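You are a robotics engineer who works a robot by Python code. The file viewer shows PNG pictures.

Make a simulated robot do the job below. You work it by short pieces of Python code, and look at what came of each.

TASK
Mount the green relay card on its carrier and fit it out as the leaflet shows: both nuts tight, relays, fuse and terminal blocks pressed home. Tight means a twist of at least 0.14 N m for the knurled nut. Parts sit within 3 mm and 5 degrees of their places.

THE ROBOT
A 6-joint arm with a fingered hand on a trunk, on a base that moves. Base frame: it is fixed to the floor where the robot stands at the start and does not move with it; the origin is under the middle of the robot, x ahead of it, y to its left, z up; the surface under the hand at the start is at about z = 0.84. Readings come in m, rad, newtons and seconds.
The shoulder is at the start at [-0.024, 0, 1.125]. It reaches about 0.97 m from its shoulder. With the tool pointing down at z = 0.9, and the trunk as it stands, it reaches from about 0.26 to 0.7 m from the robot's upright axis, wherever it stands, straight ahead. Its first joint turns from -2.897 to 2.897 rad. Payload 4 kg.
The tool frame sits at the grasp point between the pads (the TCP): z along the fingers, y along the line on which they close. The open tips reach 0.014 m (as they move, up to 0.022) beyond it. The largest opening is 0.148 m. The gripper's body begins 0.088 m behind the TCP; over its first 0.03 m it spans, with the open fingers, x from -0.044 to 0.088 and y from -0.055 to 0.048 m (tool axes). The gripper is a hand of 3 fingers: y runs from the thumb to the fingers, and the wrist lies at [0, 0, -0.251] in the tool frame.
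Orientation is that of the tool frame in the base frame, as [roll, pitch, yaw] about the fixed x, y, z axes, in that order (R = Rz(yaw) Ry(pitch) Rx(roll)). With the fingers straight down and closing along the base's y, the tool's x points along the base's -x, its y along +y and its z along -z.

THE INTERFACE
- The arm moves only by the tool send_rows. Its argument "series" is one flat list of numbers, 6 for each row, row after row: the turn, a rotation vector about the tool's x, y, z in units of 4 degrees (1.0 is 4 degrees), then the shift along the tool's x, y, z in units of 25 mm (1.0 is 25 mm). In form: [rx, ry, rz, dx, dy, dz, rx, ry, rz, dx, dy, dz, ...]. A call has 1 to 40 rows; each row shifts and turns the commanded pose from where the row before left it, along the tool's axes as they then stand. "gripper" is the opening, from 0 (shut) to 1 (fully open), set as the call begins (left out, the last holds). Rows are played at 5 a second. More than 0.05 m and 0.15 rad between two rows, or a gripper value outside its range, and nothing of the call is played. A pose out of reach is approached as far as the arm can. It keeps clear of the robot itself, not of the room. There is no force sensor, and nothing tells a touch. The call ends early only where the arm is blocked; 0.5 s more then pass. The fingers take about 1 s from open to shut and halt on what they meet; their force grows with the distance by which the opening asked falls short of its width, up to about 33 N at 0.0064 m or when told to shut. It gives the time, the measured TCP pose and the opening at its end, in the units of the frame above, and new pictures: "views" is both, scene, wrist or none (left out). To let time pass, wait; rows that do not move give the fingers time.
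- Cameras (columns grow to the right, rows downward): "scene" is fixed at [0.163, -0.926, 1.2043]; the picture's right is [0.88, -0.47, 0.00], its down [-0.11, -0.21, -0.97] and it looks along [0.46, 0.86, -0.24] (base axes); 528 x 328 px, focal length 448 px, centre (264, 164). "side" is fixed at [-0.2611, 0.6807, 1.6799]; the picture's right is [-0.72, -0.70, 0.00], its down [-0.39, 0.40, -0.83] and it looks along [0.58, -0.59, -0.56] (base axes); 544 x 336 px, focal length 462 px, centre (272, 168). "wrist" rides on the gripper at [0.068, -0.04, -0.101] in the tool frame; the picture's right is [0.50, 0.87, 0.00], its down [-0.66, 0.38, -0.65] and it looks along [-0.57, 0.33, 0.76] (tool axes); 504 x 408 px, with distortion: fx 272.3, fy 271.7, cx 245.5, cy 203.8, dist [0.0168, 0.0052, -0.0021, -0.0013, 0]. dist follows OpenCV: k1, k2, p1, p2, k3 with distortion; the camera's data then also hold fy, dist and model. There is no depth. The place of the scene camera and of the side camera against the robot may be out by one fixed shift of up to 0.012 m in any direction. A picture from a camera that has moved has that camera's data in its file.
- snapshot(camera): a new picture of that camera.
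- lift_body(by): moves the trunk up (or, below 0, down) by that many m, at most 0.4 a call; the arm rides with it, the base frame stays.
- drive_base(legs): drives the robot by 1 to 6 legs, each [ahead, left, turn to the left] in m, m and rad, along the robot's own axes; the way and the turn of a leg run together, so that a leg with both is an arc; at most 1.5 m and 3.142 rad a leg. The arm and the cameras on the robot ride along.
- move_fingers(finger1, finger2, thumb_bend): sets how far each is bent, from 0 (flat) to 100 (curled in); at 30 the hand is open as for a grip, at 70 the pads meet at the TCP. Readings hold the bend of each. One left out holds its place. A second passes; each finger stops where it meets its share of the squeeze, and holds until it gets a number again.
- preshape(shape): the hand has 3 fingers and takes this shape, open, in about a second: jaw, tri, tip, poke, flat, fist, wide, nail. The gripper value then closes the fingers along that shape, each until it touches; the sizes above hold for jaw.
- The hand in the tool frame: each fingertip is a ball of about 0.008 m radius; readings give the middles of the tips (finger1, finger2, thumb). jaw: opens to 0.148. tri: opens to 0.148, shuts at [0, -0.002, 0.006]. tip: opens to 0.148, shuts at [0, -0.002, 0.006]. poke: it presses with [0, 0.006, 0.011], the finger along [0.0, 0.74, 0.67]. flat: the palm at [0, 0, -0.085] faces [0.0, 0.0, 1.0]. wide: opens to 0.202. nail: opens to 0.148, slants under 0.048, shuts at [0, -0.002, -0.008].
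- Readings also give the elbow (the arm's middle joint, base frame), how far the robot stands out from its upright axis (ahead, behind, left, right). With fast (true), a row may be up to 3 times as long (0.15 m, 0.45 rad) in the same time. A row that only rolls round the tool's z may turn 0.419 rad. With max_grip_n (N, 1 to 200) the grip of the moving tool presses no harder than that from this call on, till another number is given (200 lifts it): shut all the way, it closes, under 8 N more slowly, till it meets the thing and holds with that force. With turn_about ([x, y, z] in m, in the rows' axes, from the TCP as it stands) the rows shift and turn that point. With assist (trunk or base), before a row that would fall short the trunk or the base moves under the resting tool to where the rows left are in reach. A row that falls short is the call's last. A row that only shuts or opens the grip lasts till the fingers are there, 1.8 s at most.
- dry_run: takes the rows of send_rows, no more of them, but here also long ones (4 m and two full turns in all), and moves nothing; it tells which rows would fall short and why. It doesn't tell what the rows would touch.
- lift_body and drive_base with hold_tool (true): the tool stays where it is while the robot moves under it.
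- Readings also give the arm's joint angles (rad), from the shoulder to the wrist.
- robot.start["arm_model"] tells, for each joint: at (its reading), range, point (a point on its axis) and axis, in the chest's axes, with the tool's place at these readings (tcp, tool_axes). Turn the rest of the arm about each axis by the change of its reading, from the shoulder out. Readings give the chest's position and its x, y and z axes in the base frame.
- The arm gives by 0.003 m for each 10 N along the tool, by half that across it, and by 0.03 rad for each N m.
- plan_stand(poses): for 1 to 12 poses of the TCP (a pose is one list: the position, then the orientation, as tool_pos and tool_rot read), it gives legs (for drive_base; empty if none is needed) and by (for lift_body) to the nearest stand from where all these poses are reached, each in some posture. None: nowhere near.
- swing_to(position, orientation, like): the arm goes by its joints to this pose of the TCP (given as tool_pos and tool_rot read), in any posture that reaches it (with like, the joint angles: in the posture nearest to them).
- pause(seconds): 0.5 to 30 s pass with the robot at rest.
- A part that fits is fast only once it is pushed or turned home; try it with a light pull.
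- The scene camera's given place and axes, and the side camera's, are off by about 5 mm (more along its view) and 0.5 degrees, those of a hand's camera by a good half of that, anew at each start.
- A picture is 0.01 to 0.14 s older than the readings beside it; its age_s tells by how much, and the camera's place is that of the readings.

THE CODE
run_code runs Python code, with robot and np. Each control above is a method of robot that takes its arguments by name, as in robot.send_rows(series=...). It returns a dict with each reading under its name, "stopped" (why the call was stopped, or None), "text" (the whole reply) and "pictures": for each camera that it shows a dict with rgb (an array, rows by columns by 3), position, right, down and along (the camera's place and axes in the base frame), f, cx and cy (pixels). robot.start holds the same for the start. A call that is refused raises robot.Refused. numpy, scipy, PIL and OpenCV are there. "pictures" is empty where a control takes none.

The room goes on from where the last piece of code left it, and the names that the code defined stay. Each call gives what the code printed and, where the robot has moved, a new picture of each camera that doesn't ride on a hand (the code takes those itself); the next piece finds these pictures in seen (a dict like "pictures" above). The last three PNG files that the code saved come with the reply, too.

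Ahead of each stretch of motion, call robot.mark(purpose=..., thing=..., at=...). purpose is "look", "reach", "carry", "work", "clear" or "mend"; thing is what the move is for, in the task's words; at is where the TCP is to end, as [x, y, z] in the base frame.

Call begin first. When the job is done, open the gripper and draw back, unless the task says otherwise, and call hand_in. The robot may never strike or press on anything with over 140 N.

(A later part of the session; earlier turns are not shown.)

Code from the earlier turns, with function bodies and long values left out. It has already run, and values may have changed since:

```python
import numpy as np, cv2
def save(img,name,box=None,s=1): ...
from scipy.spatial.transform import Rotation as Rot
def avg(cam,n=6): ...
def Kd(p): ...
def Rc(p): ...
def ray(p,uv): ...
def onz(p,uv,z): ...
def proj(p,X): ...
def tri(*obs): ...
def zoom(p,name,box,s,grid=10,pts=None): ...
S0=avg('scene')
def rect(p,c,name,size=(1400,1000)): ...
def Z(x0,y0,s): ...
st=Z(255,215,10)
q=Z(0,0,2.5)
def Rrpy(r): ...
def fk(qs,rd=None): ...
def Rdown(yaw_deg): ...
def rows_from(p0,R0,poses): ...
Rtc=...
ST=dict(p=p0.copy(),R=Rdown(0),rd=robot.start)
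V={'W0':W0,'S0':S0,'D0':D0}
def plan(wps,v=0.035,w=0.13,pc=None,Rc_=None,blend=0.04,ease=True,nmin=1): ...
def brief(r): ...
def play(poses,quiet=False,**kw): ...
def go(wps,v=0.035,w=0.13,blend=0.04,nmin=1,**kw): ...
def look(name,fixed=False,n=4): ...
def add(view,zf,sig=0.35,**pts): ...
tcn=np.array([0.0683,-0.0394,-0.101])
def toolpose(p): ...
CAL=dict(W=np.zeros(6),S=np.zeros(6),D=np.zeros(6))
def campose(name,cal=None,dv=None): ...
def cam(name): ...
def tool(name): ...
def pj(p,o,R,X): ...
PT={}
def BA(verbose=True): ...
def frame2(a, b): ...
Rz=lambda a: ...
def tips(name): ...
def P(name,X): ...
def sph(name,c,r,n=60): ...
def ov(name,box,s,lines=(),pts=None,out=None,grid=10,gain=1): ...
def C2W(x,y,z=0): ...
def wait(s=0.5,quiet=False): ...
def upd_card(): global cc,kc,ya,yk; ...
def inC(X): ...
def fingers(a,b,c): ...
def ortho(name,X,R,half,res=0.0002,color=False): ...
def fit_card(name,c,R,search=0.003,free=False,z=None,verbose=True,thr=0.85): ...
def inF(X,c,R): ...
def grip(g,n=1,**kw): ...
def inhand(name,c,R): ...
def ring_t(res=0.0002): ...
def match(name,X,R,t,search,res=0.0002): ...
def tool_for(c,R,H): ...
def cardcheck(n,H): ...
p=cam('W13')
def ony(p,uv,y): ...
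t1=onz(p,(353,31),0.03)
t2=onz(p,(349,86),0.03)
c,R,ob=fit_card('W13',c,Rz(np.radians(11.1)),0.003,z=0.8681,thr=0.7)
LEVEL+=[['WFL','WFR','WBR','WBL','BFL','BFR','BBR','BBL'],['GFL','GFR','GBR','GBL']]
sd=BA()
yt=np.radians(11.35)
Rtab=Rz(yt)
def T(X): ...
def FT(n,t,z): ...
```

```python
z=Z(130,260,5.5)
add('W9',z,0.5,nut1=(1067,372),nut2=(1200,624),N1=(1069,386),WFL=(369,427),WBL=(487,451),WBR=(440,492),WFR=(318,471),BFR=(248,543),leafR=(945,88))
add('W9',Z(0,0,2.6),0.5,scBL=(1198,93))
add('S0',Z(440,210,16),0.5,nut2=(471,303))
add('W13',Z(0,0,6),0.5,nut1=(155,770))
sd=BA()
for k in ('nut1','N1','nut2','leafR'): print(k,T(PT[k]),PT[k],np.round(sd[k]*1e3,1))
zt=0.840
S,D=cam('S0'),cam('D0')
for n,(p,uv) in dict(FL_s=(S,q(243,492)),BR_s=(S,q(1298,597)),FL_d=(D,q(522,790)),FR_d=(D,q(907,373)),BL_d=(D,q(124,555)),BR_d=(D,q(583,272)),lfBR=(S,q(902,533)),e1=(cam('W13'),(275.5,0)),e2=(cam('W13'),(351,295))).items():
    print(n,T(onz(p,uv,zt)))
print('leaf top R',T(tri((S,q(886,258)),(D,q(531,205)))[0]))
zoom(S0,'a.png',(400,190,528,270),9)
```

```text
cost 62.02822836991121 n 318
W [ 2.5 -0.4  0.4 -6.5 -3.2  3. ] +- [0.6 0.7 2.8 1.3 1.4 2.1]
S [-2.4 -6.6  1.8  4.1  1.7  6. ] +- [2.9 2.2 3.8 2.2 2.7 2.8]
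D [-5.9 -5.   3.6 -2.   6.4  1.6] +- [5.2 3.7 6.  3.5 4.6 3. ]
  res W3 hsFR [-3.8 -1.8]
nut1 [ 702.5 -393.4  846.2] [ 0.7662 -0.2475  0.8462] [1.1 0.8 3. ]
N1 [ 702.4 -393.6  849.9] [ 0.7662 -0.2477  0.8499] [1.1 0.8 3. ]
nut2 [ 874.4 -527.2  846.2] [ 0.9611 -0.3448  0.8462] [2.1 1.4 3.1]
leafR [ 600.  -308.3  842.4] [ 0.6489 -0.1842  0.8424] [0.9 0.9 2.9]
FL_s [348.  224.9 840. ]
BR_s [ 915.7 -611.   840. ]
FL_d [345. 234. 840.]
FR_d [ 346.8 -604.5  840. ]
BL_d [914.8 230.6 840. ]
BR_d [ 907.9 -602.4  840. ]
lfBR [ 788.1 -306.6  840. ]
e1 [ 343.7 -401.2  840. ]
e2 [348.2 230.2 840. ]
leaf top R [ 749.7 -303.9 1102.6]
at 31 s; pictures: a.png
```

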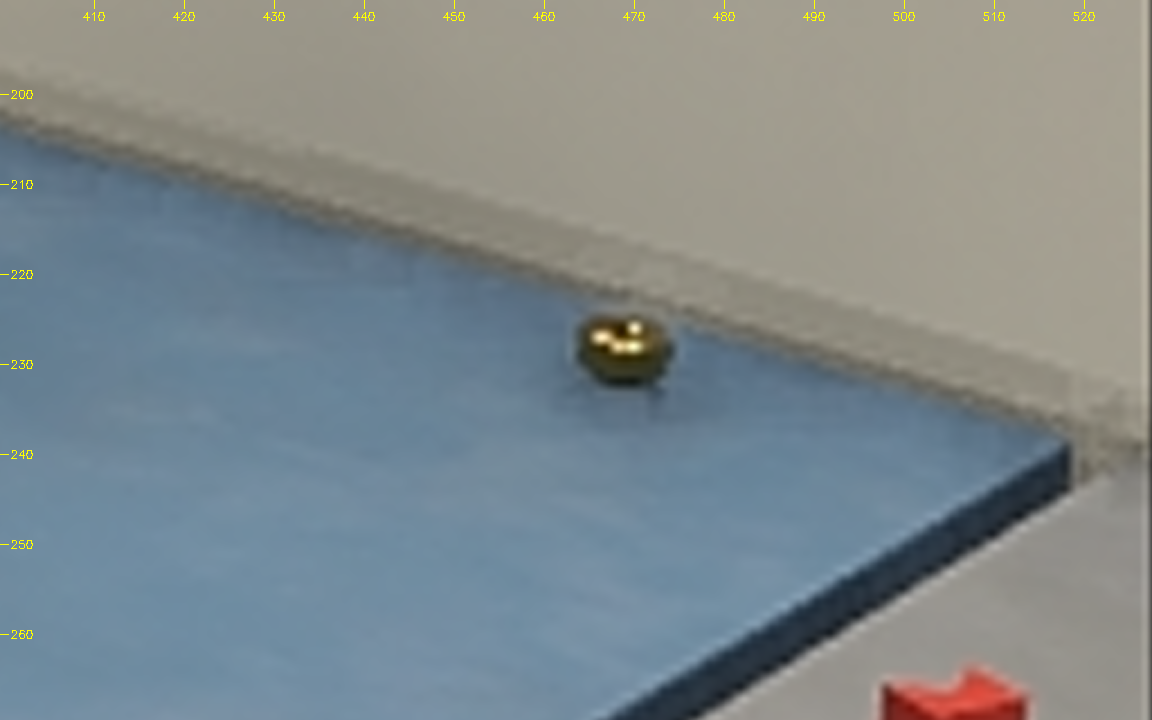

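```python
robot.mark(purpose='reach',thing='knurled nut',at=list(PT['nut1']+[0,0,0.01]))
before=ST['rd']
r=robot.drive_base(legs=[[0.280,-0.416,0.0]])
print(r['text'])
ST['rd']=r
```

```text
time: 39.1
tool_pos: [0.7027, -0.6442, 1.0989]
tool_rot: [3.139, 0.001, -2.275]
grip_width: 0.0534
shape: jaw
bend: [56.0, 56.0, 56.0]
fingertips: [[0.0289, 0.0168, 0.0062], [-0.029, 0.0173, 0.0051], [-0.0003, -0.0343, 0.0053]]
joint angles: [0.557, 0.41, 0.0, 1.391, 0.072, 1.229, -3.016]
elbow: [0.4188, -0.4634, 1.4304]
trunk travel left (down, up): [-0.275, 0.042]
robot x, y, heading: [0.2464, -0.3629, -0.0]
stands out: [0.521, 0.278, 0.353, 0.388]
chest position: [0.1895, -0.364, 1.1287]
chest axes: [[0.9912, 0.0, -0.1322], [0.0, 1.0, 0.0], [0.1322, 0.0, 0.9912]]
stopped in leg 1: the robot was blocked (the scanner: something stands in the base's way); the commanded pose is now the measured one
at 39 s; pictures: scene, side
```

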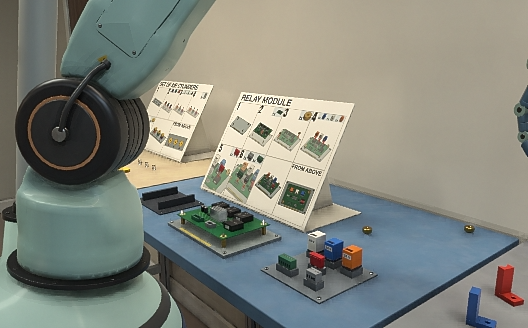

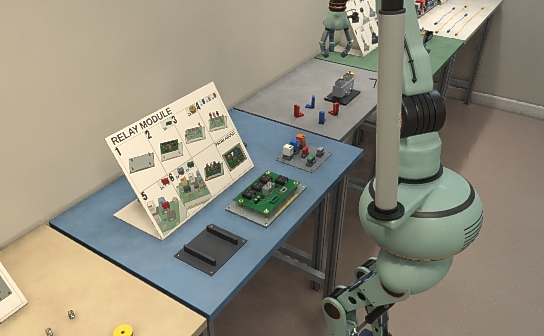

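```python
def resync():
    rd=ST['rd'];pf,Rf=fk(rd['joint angles'],rd)
    ST['p']=(np.array(rd['tool_pos'])+pf)/2; ST['R']=Rot.from_matrix([Rf,Rrpy(rd['tool_rot'])]).mean().as_matrix()
    print('resync',ST['p'],np.array(rd['tool_pos'])-pf)
resync()
def tilt(az_deg,a_deg): # fingers lean towards azimuth az (hand's top leans back)
    az=np.radians(az_deg); return Rot.from_rotvec(np.array([np.sin(az),-np.cos(az),0])*np.radians(a_deg)).as_matrix()
def dry(poses): 
    return robot.dry_run(series=rows_from(ST['p'],ST['R'],poses))['text'].split('\n')[0]
for a in (0,3,4,5,6,8):
    R_=tilt(2,a)@Rdown(41)
    print(a,R_[:,2],dry([(PT['nut2']+[-0.05,0,0.1],R_),(PT['nut2']+[0,0,0.008],R_)]))
def onplane_tool(name,uv,nrm,d):
    c=CAL['W'];o=tcn+c[:3];R=Rot.from_rotvec(c[3:]).as_matrix()@Rtc
    K,ds=Kd(V[name]);x=cv2.undistortPoints(np.array(uv,float).reshape(1,1,2),K,ds).ravel()
    v=R@np.r_[x,1];return o+v*(d-o@nrm)/(v@nrm)
for n,a,b in [('W2',(39.3,106.5),(24.6,176.7)),('W13',(151.6,153.8),(59,178.3)),('W3',(168.5,161.3),(78.5,180.6)),('W9',(201.7,174.5),(122.8,190.8))]:
    print(n,'tip',V[n]['rd']['fingertips'][2],'distal joint',onplane_tool(n,a,np.array([1.,0,0]),0.0095),'mid',onplane_tool(n,b,np.array([1.,0,0]),0.0105))
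```

```text
resync [ 0.7024 -0.6442  1.0987] [0.0006 0.0001 0.0004]
0 [ 0.  0. -1.] would fall short: row 2 (row 2: the arm is stretched; short by 0.036 m and 0.0 rad; no clear posture reaches the last pose from here; it does with the base 0.1 m ahead and 0.0 to the left; it does with the tool turned by [-0.401, -0.349, 0.0] rad about the base axes; with assist the robot looks for a place from which the rows are in reach)
3 [ 0.0523  0.0018 -0.9986] would fall short: row 2 (row 2: the arm is stretched; short by 0.009 m and 0.0 rad; no clear posture reaches the last pose from here; it does with the base 0.1 m ahead and 0.0 to the left; it does with the tool turned by [-0.017, -0.262, 0.0] rad about the base axes; with assist the robot looks for a place from which the rows are in reach)
4 [ 0.0697  0.0024 -0.9976] every row is in reach
5 [ 0.0871  0.003  -0.9962] every row is in reach
6 [ 0.1045  0.0036 -0.9945] every row is in reach
8 [ 0.1391  0.0049 -0.9903] every row is in reach
W2 tip [-0.0001, -0.0822, 0.0062] distal joint [ 0.0095 -0.0783 -0.0153] mid [ 0.0105 -0.0664 -0.0458]
W13 tip [-0.0003, -0.0343, 0.0053] distal joint [ 0.0095 -0.0433 -0.0141] mid [ 0.0105 -0.0605 -0.0424]
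W3 tip [0.001, -0.0263, 0.0054] distal joint [ 0.0095 -0.037  -0.0141] mid [ 0.0105 -0.0566 -0.0407]
W9 tip [-0.0005, -0.0109, 0.0058] distal joint [ 0.0095 -0.0238 -0.0132] mid [ 0.0105 -0.0458 -0.0383]
at 39 s; pictures: scene, side
```

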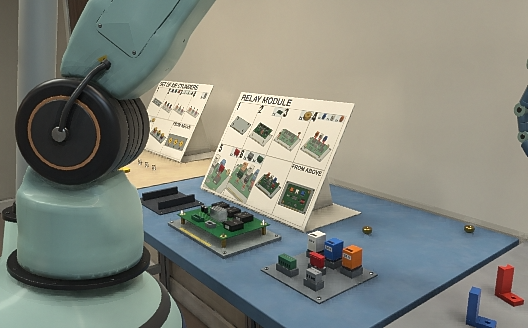

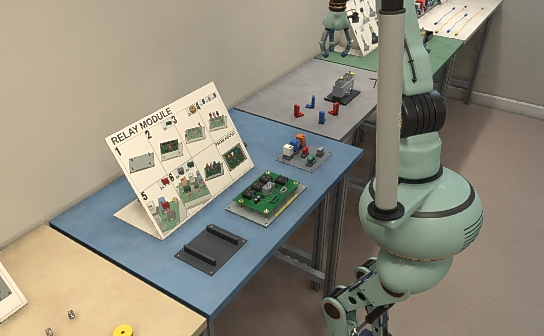

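```python
look('14',True)
ov('W14',(0,0,504,408),2.6,pts=P('W14',[PT[k] for k in PT if k[0] in 'WBGNspt' or k[:3]=='nut']),out='a.png',grid=20)
```

```text
14 cam in tool [ 0.0691 -0.0392 -0.101 ] rot meas-cmd deg [ 0.1   0.06 -0.02]
at 39 s; pictures: a.png
```

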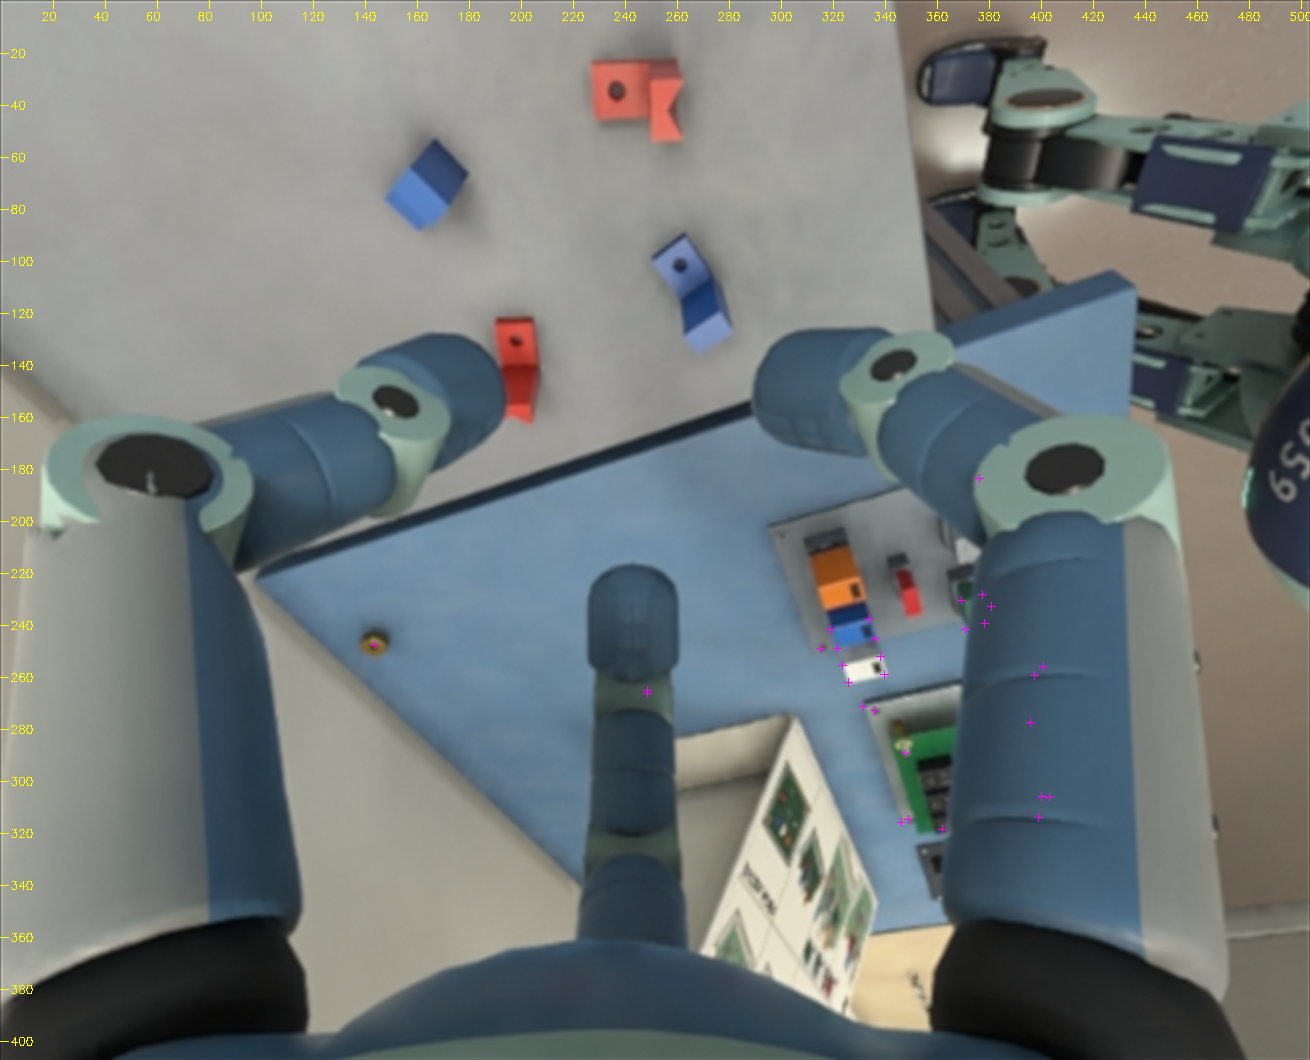

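```python
robot.mark(purpose='reach',thing='knurled nut (near one)',at=list(PT['nut1']+[0,0,0.002]))
r=robot.preshape(shape='nail');ST['rd']=r;print(brief(r),r['fingertips'])
n1=PT['N1'].copy()
Rn=Rdown(41.3)
r=go([([0.765,-0.30,0.94],Rn),([n1[0],n1[1],0.885],Rn)],v=0.035,blend=0.03,gripper=0.25)
print(r['fingertips'])
look('15',True)
ov('W15',(0,0,504,408),2.6,[sph('W15',c_,0.008) for c_ in tips('W15')],pts=P('W15',[PT[k] for k in PT if k[0] in 'WBGNspt' or k[:3]=='nut']),out='a.png',grid=20)
ov('S15',(325,160,410,245),12,[sph('S15',c_,0.008) for c_ in tips('S15')],out='b.png')
```

```text
t=40.0 pos=[0.7027, -0.6442, 1.0989] rot=[3.139, 0.001, -2.275] w=0.1395 bend=[31.0, 30.0, 33.0] q=[0.557, 0.41, 0.0, 1.391, 0.072, 1.229, -3.016] stopped=None [[0.0699, 0.041, 0.0059], [-0.0696, 0.0395, 0.0055], [0.0005, -0.0807, 0.0055]]
t=44.2 pos=[0.7668, -0.2466, 0.8833] rot=[-3.139, -0.005, -2.418] w=0.0372 bend=[65.0, 65.0, 53.0] q=[-0.215, 0.668, 0.0, 1.588, -0.045, 0.759, -2.047] stopped=None | meas-cmd mm [ 0.6  1.1 -1.7]
[[0.0216, 0.0125, -0.0078], [-0.0236, 0.0129, -0.0079], [-0.0002, -0.0265, -0.0079]]
15 cam in tool [ 0.0693 -0.0388 -0.1014] rot meas-cmd deg [-0.15  0.1   0.13]
Traceback (most recent call last):
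  File "code35", line 9, in <module>
    ov('W15',(0,0,504,408),2.6,[sph('W15',c_,0.008) for c_ in tips('W15')],pts=P('W15',[PT[k] for k in PT if k[0] in 'WBGNspt' or k[:3]=='nut']),out='a.png',grid=20)
    ~~^^^^^^^^^^^^^^^^^^^^^^^^^^^^^^^^^^^^^^^^^^^^^^^^^^^^^^^^^^^^^^^^^^^^^^^^^^^^^^^^^^^^^^^^^^^^^^^^^^^^^^^^^^^^^^^^^^^^^^^^^^^^^^^^^^^^^^^^^^^^^^^^^^^^^^^^^^^^^^^
  File "code13", line 14, in ov
    im=zoom(img,None,box,s,grid,pts)
  File "code2", line 42, in zoom
    cv2.drawMarker(im,(int(round((u-x0+.5)*s-.5)),int(round((v-y0+.5)*s-.5))),(255,0,255),cv2.MARKER_CROSS,9,1)
    ~~~~~~~~~~~~~~^^^^^^^^^^^^^^^^^^^^^^^^^^^^^^^^^^^^^^^^^^^^^^^^^^^^^^^^^^^^^^^^^^^^^^^^^^^^^^^^^^^^^^^^^^^^^
cv2.error: OpenCV(4.12.0) :-1: error: (-5:Bad argument) in function 'drawMarker'
> Overload resolution failed:
>  - Can't parse 'position'. Sequence item with index 0 has a wrong type
>  - Can't parse 'position'. Sequence item with index 0 has a wrong type
at 44 s; pictures: scene, side
```

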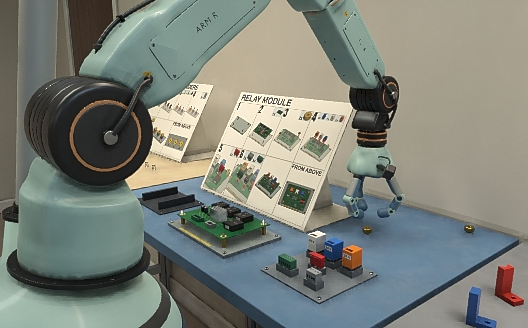

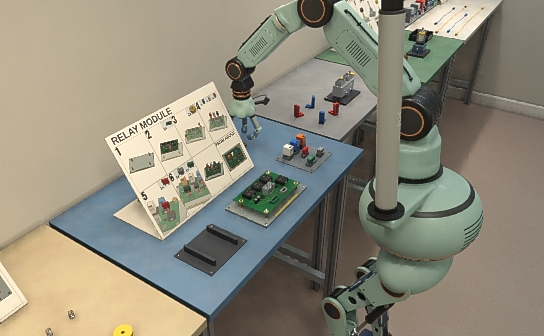

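```python
_zoom=zoom
def zoom(p,name,box,s,grid=10,pts=None):
    if pts is not None: pts=[q_ for q_ in pts if abs(q_[0])<2000 and abs(q_[1])<2000]
    return _zoom(p,name,box,s,grid,pts)
ov('W15',(0,0,504,408),2.4,[sph('W15',c_,0.008) for c_ in tips('W15')],pts=P('W15',[PT['N1']]),out='a.png',grid=20)
ov('S15',(325,160,410,245),12,[sph('S15',c_,0.008) for c_ in tips('S15')],out='b.png')
ov('W15',(170,70,320,230),7,out='c.png',gain=1.3)
```

```text
at 44 s; pictures: a.png, b.png, c.png
```

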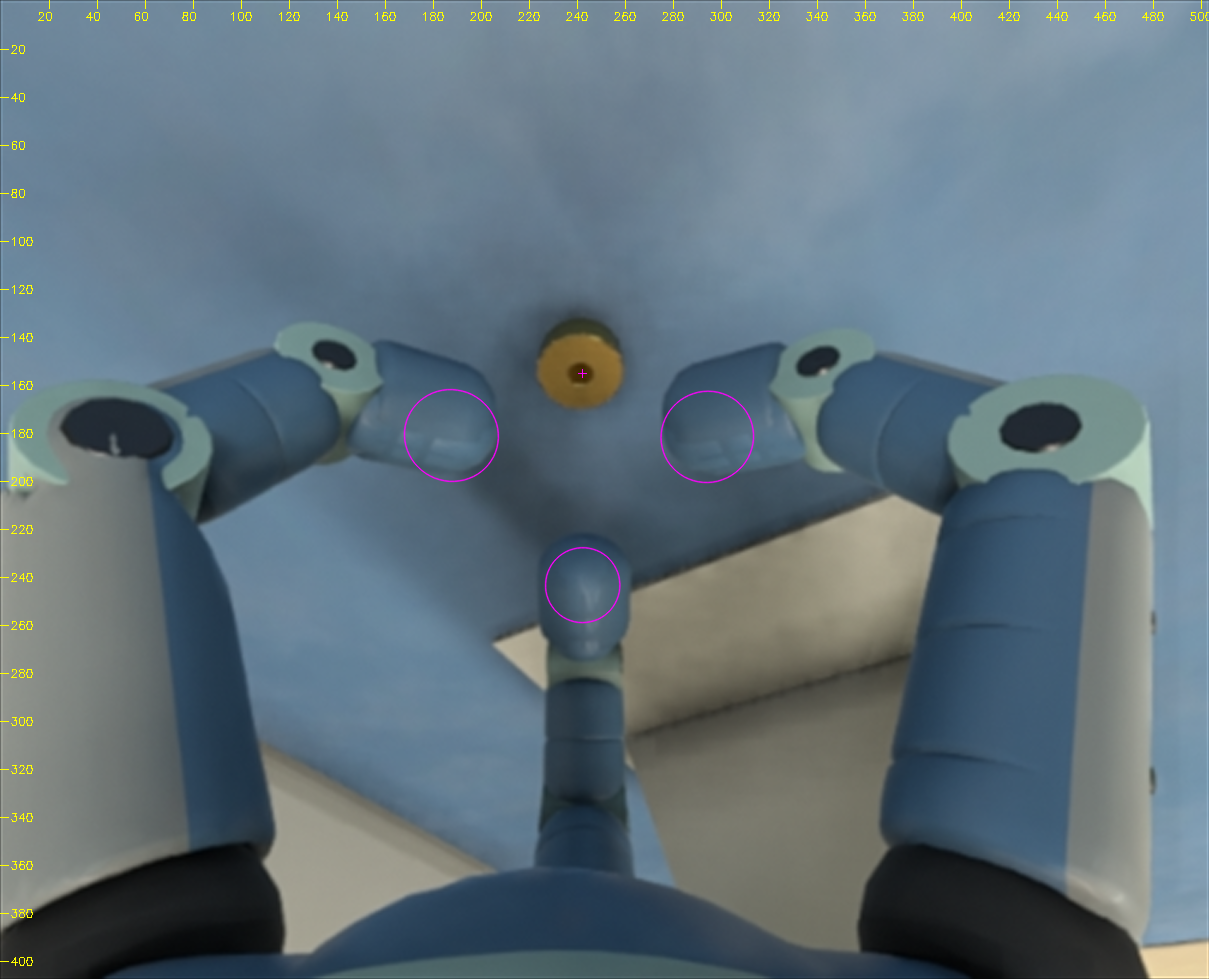

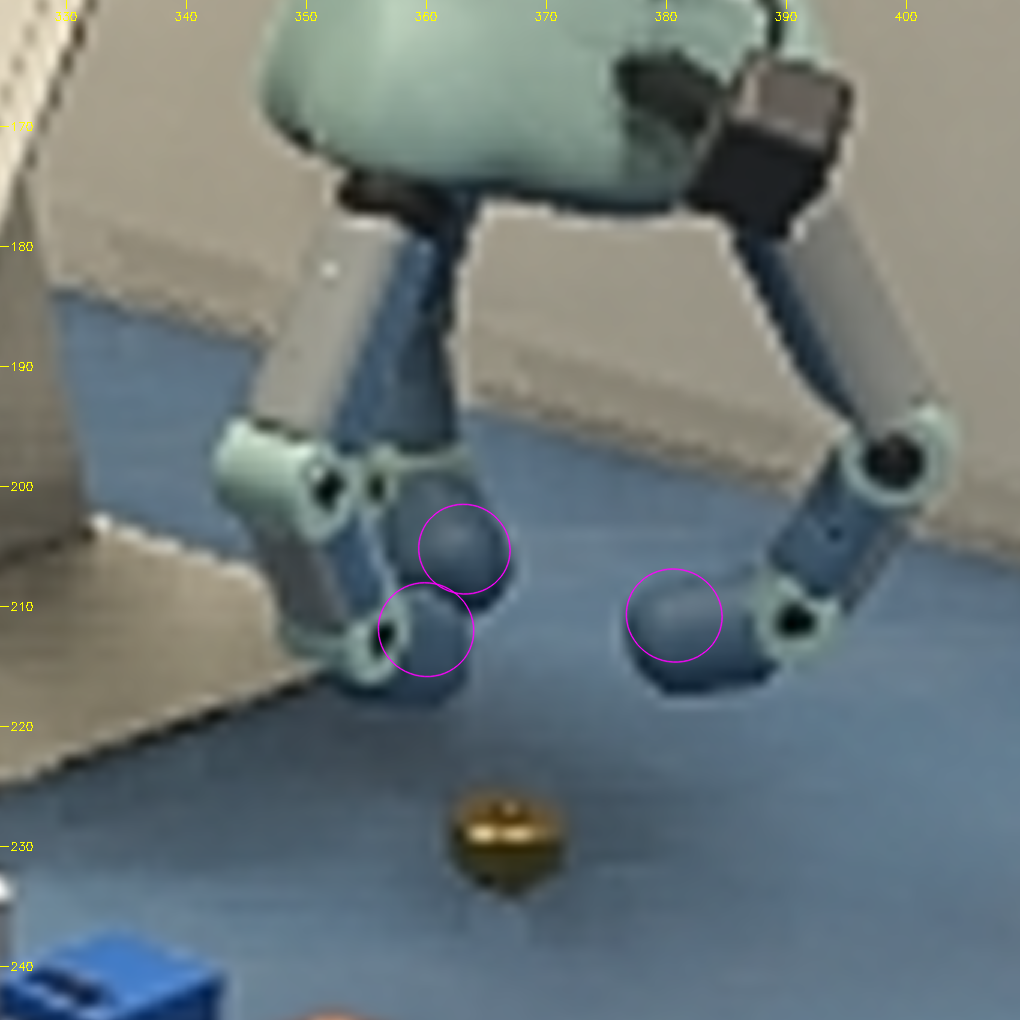

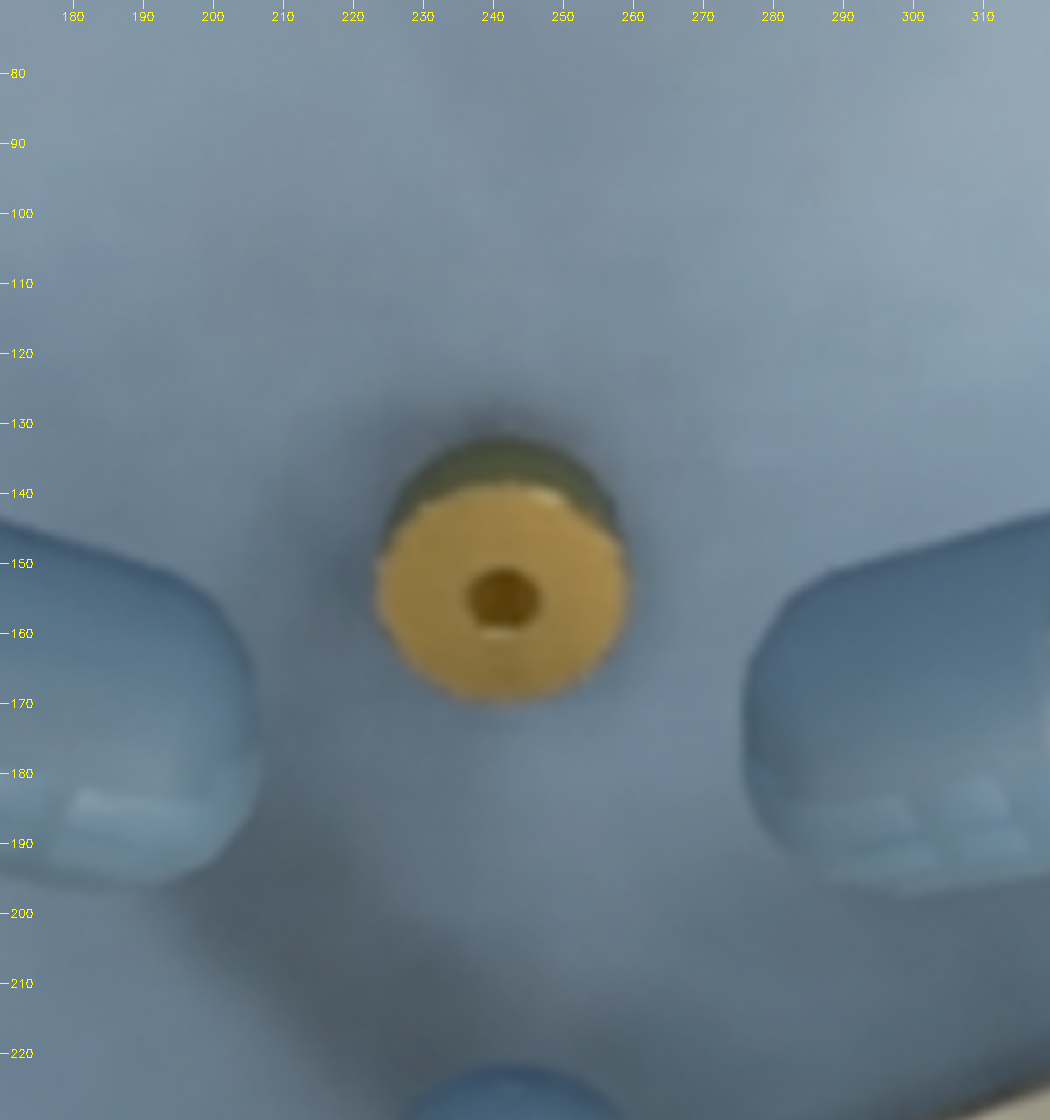

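```python
add('W15',Z(170,70,7),0.25,N1=(504,597))
sd=BA(False);print(T(PT['N1']),sd['N1'])
n1=PT['N1'].copy()
r=fingers(62,62,62)
OFF=np.array([0.0,0.0,0.0008])
r=go([([n1[0],n1[1],0.8585],Rn)],v=0.008)
look('16',True)
print('tool',T(tool('W16')[0]),'tips',T(tips('W16')))
ov('W16',(170,110,320,260),7,pts=P('W16',[n1]),out='a.png',gain=1.3)
ov('S16',(335,195,400,245),15,[sph('S16',c_,0.008) for c_ in tips('S16')],out='b.png')
```

```text
[ 702.6 -393.8  849.8] [0.0007 0.0006 0.003 ]
t=45.4 pos=[0.7668, -0.2466, 0.8833] rot=[-3.141, -0.005, -2.418] w=0.014 bend=[66.0, 66.0, 63.0] q=[-0.215, 0.668, 0.0, 1.588, -0.045, 0.759, -2.047] stopped=None 
 tips [[0.0158, 0.009, 0.0022], [-0.0156, 0.0079, 0.0021], [-0.0003, -0.0144, -0.0031]] | meas-cmd mm [ 0.6  1.1 -1.7]
t=47.1 pos=[0.7673, -0.2462, 0.8573] rot=[-3.139, -0.004, -2.418] w=0.0246 bend=[62.0, 62.0, 62.0] q=[-0.213, 0.719, 0.0, 1.581, -0.047, 0.717, -2.047] stopped=None | meas-cmd mm [ 0.9  1.7 -1.2]
16 cam in tool [ 0.0695 -0.0394 -0.1015] rot meas-cmd deg [-0.17  0.16  0.11]
tool [ 703.1 -392.8  857. ] tips [[ 680.3 -392.   850.2]
 [ 713.8 -373.   851.5]
 [ 714.6 -412.9  851.1]]
at 47 s; pictures: scene, side, a.png, b.png
```

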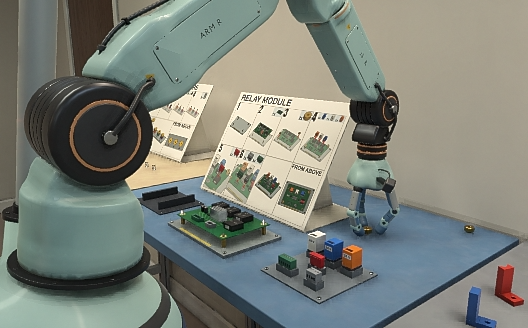

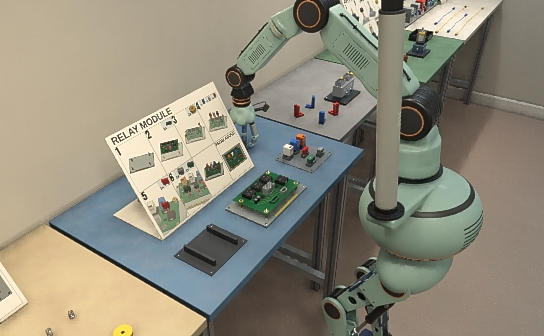

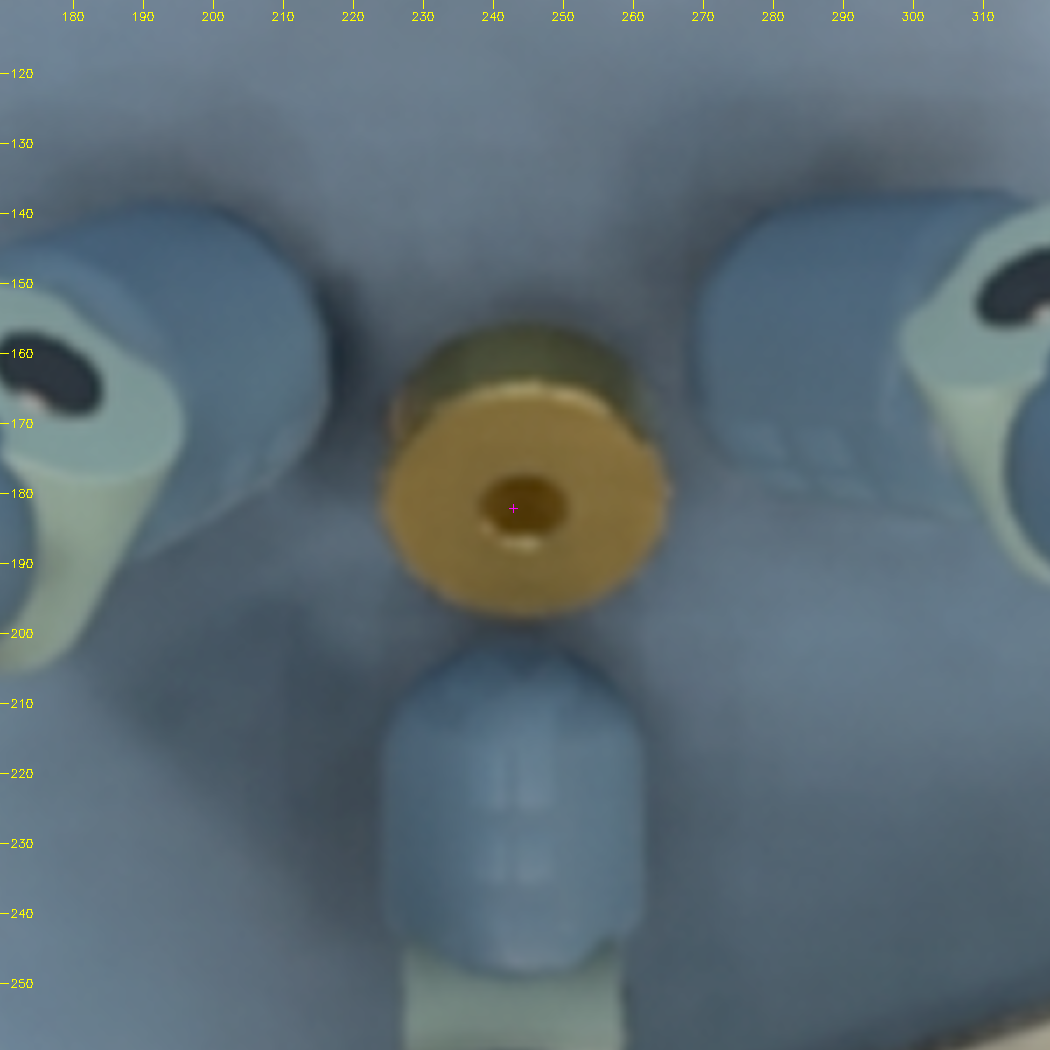

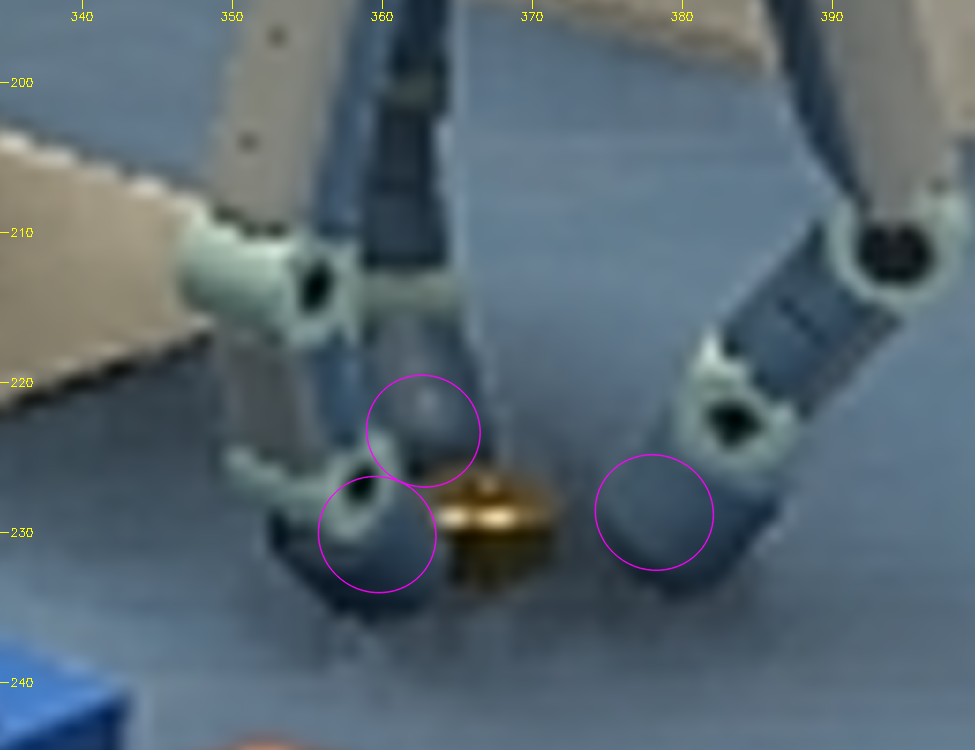

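```python
r=go([(ST['p']+Rtab@np.array([-0.0007,-0.0006,-0.002]),Rn)],v=0.008,max_grip_n=12)
r=fingers(70,70,70)
look('17',True)
print('tool',T(tool('W17')[0]),'tips',T(tips('W17')))
ov('W17',(170,110,320,260),6,pts=P('W17',[n1]),out='a.png',gain=1.3)
ov('S17',(335,195,400,245),12,[sph('S17',c_,0.008) for c_ in tips('S17')],out='b.png')
```

```text
t=47.7 pos=[0.7669, -0.2476, 0.8552] rot=[-3.141, -0.005, -2.418] w=0.0246 bend=[62.0, 62.0, 62.0] q=[-0.211, 0.721, 0.0, 1.583, -0.047, 0.712, -2.049] stopped=None | meas-cmd mm [ 1.1  1.  -1.3]
t=49.0 pos=[0.7667, -0.2485, 0.858] rot=[-3.137, -0.002, -2.417] w=0.0105 bend=[63.0, 64.0, 70.0] q=[-0.211, 0.716, 0.0, 1.583, -0.049, 0.716, -2.049] stopped=None 
 tips [[0.0159, 0.0099, 0.0101], [-0.014, 0.0094, 0.0092], [0.0004, -0.0109, 0.0073]] | meas-cmd mm [0.9 0.1 1.5]
17 cam in tool [ 0.069  -0.0408 -0.1021] rot meas-cmd deg [-0.24 -0.01  0.07]
tool [ 702.8 -395.   858.1] tips [[ 684.1 -394.5  848. ]
 [ 710.2 -379.9  848.8]
 [ 707.9 -404.7  850.9]]
at 49 s; pictures: scene, side, a.png, b.png
```

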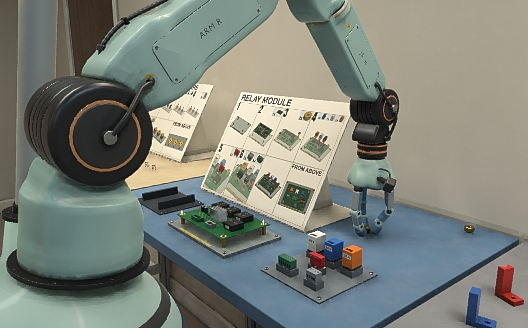

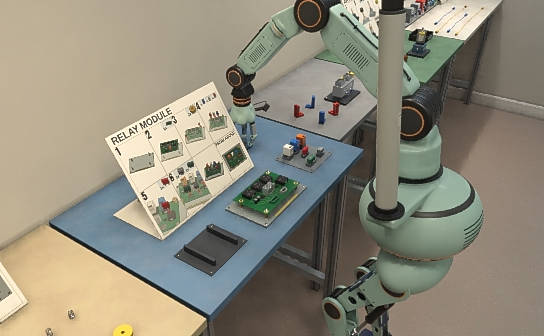

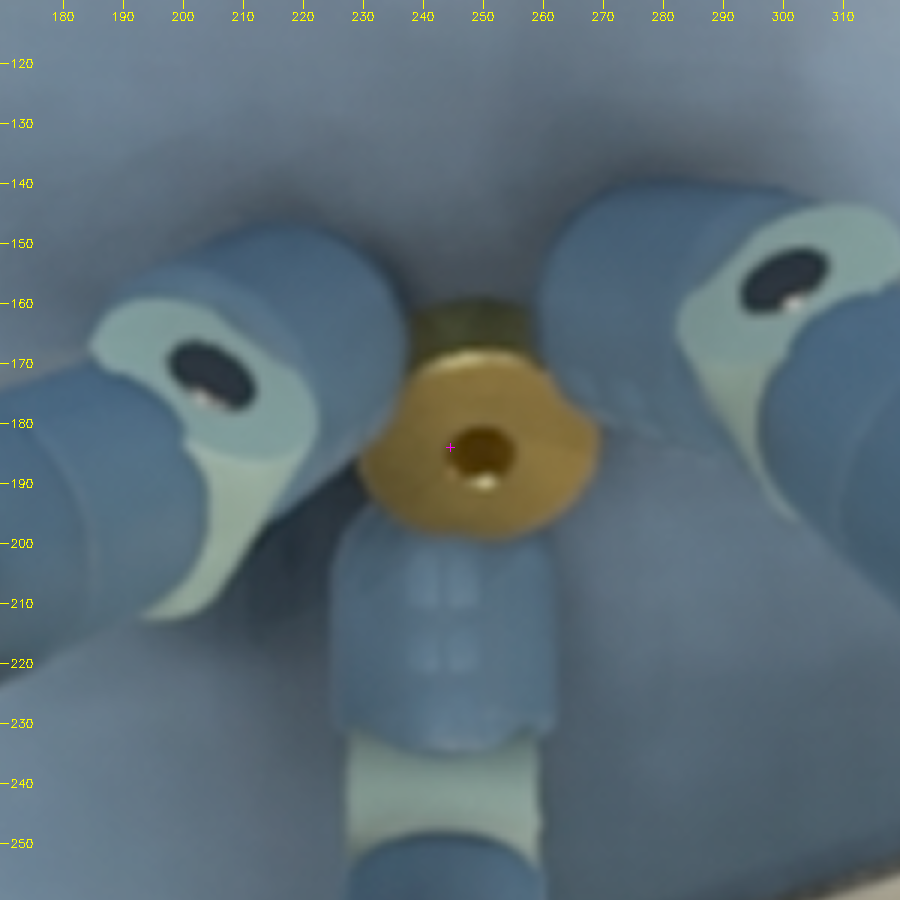

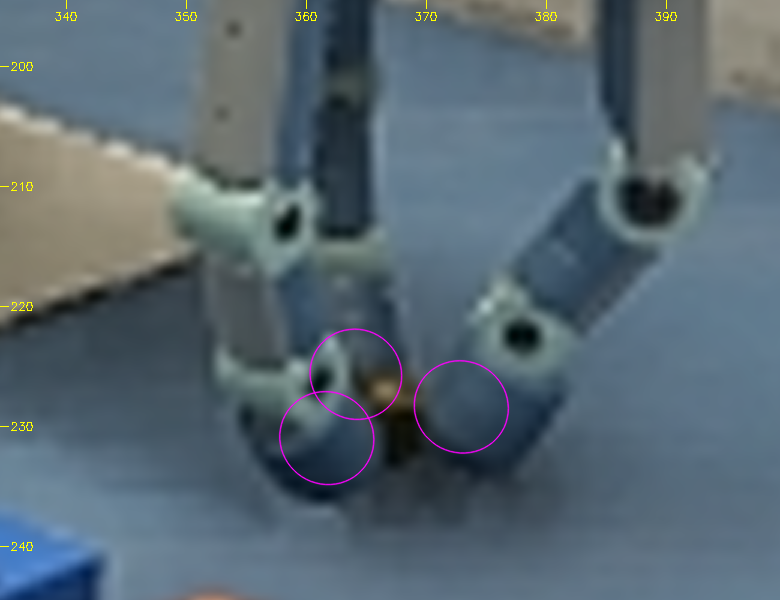

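```python
robot.mark(purpose='carry',thing='knurled nut',at=[0.434,-0.026,0.885])
r=go([(ST['p']+[0,0,0.03],Rn)],v=0.008)
print(r['fingertips'])
look('18',True)
ov('W18',(170,110,320,260),6,out='a.png',gain=1.3)
ov('S18',(335,185,400,245),12,out='b.png')
```

```text
t=50.5 pos=[0.7656, -0.247, 0.8857] rot=[-3.14, -0.003, -2.418] w=0.005 bend=[65.0, 68.0, 70.0] q=[-0.213, 0.665, 0.0, 1.585, -0.045, 0.766, -2.051] stopped=None | meas-cmd mm [-0.2  1.6 -0.8]
[[0.0134, 0.0065, 0.0092], [-0.0102, 0.0027, 0.0081], [0.0001, -0.0081, 0.0063]]
18 cam in tool [ 0.0692 -0.0414 -0.1013] rot meas-cmd deg [-0.09  0.1   0.17]
at 51 s; pictures: scene, side, a.png, b.png
```

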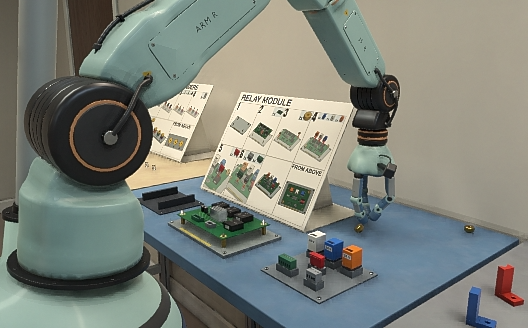

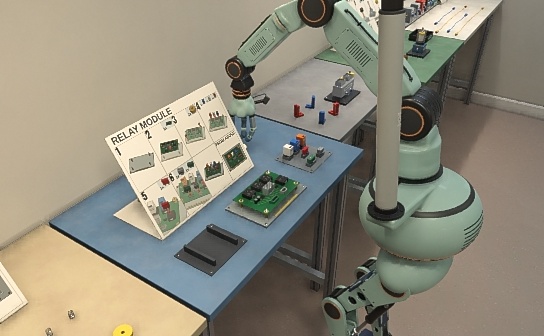

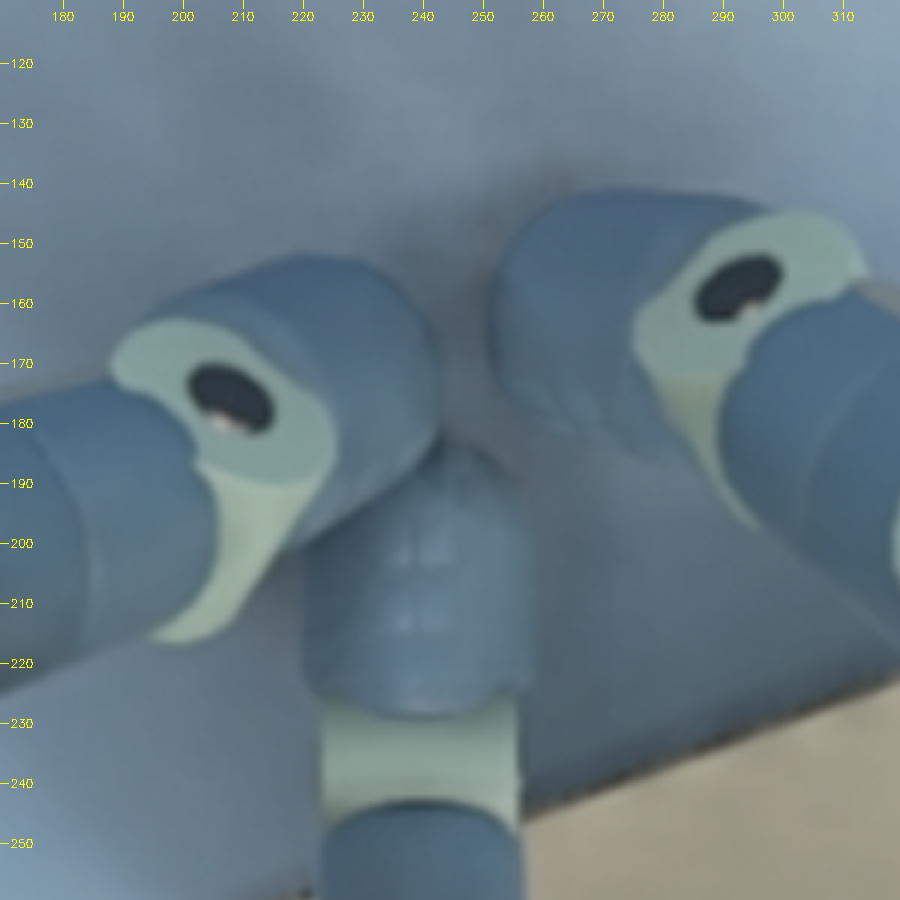

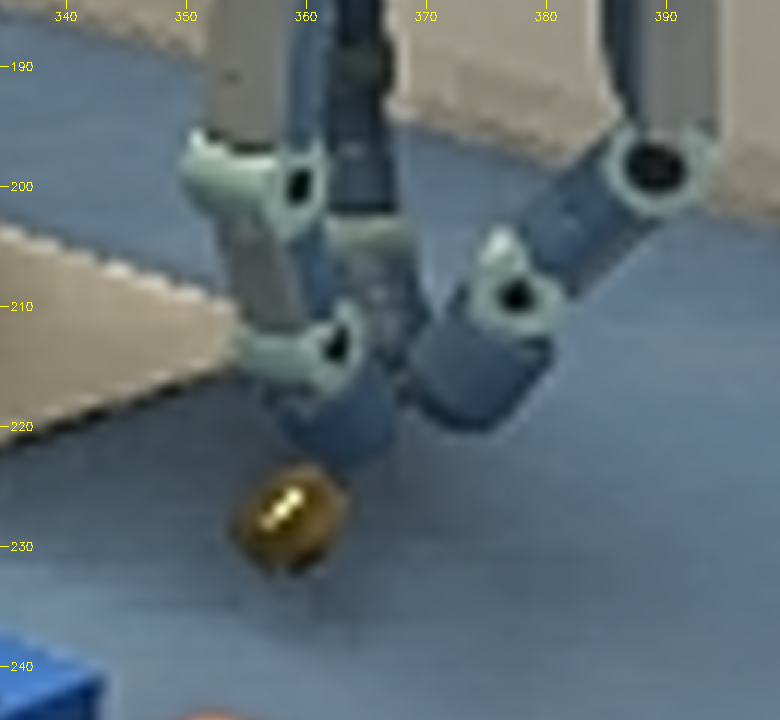

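```python
r=wait(1.0)
look('19',True,n=6)
ov('W19',(0,0,504,408),2.4,out='a.png',gain=1.2,grid=20)
ov('S19',(335,205,385,245),20,out='b.png')
ov('D19',(220,115,275,165),16,out='c.png')
```

```text
t=51.5 pos=[0.7656, -0.247, 0.8854] rot=[-3.141, -0.005, -2.418] w=0.005 bend=[65.0, 68.0, 70.0] q=[-0.213, 0.667, 0.0, 1.585, -0.045, 0.766, -2.051] stopped=None 
 tips [[0.0134, 0.0065, 0.0092], [-0.0102, 0.0027, 0.0081], [0.0001, -0.0081, 0.0063]] | meas-cmd mm [-0.2  1.6 -1.1]
19 cam in tool [ 0.0692 -0.0414 -0.1013] rot meas-cmd deg [-0.1   0.12  0.17]
at 52 s; pictures: scene, side, a.png, b.png, c.png
```

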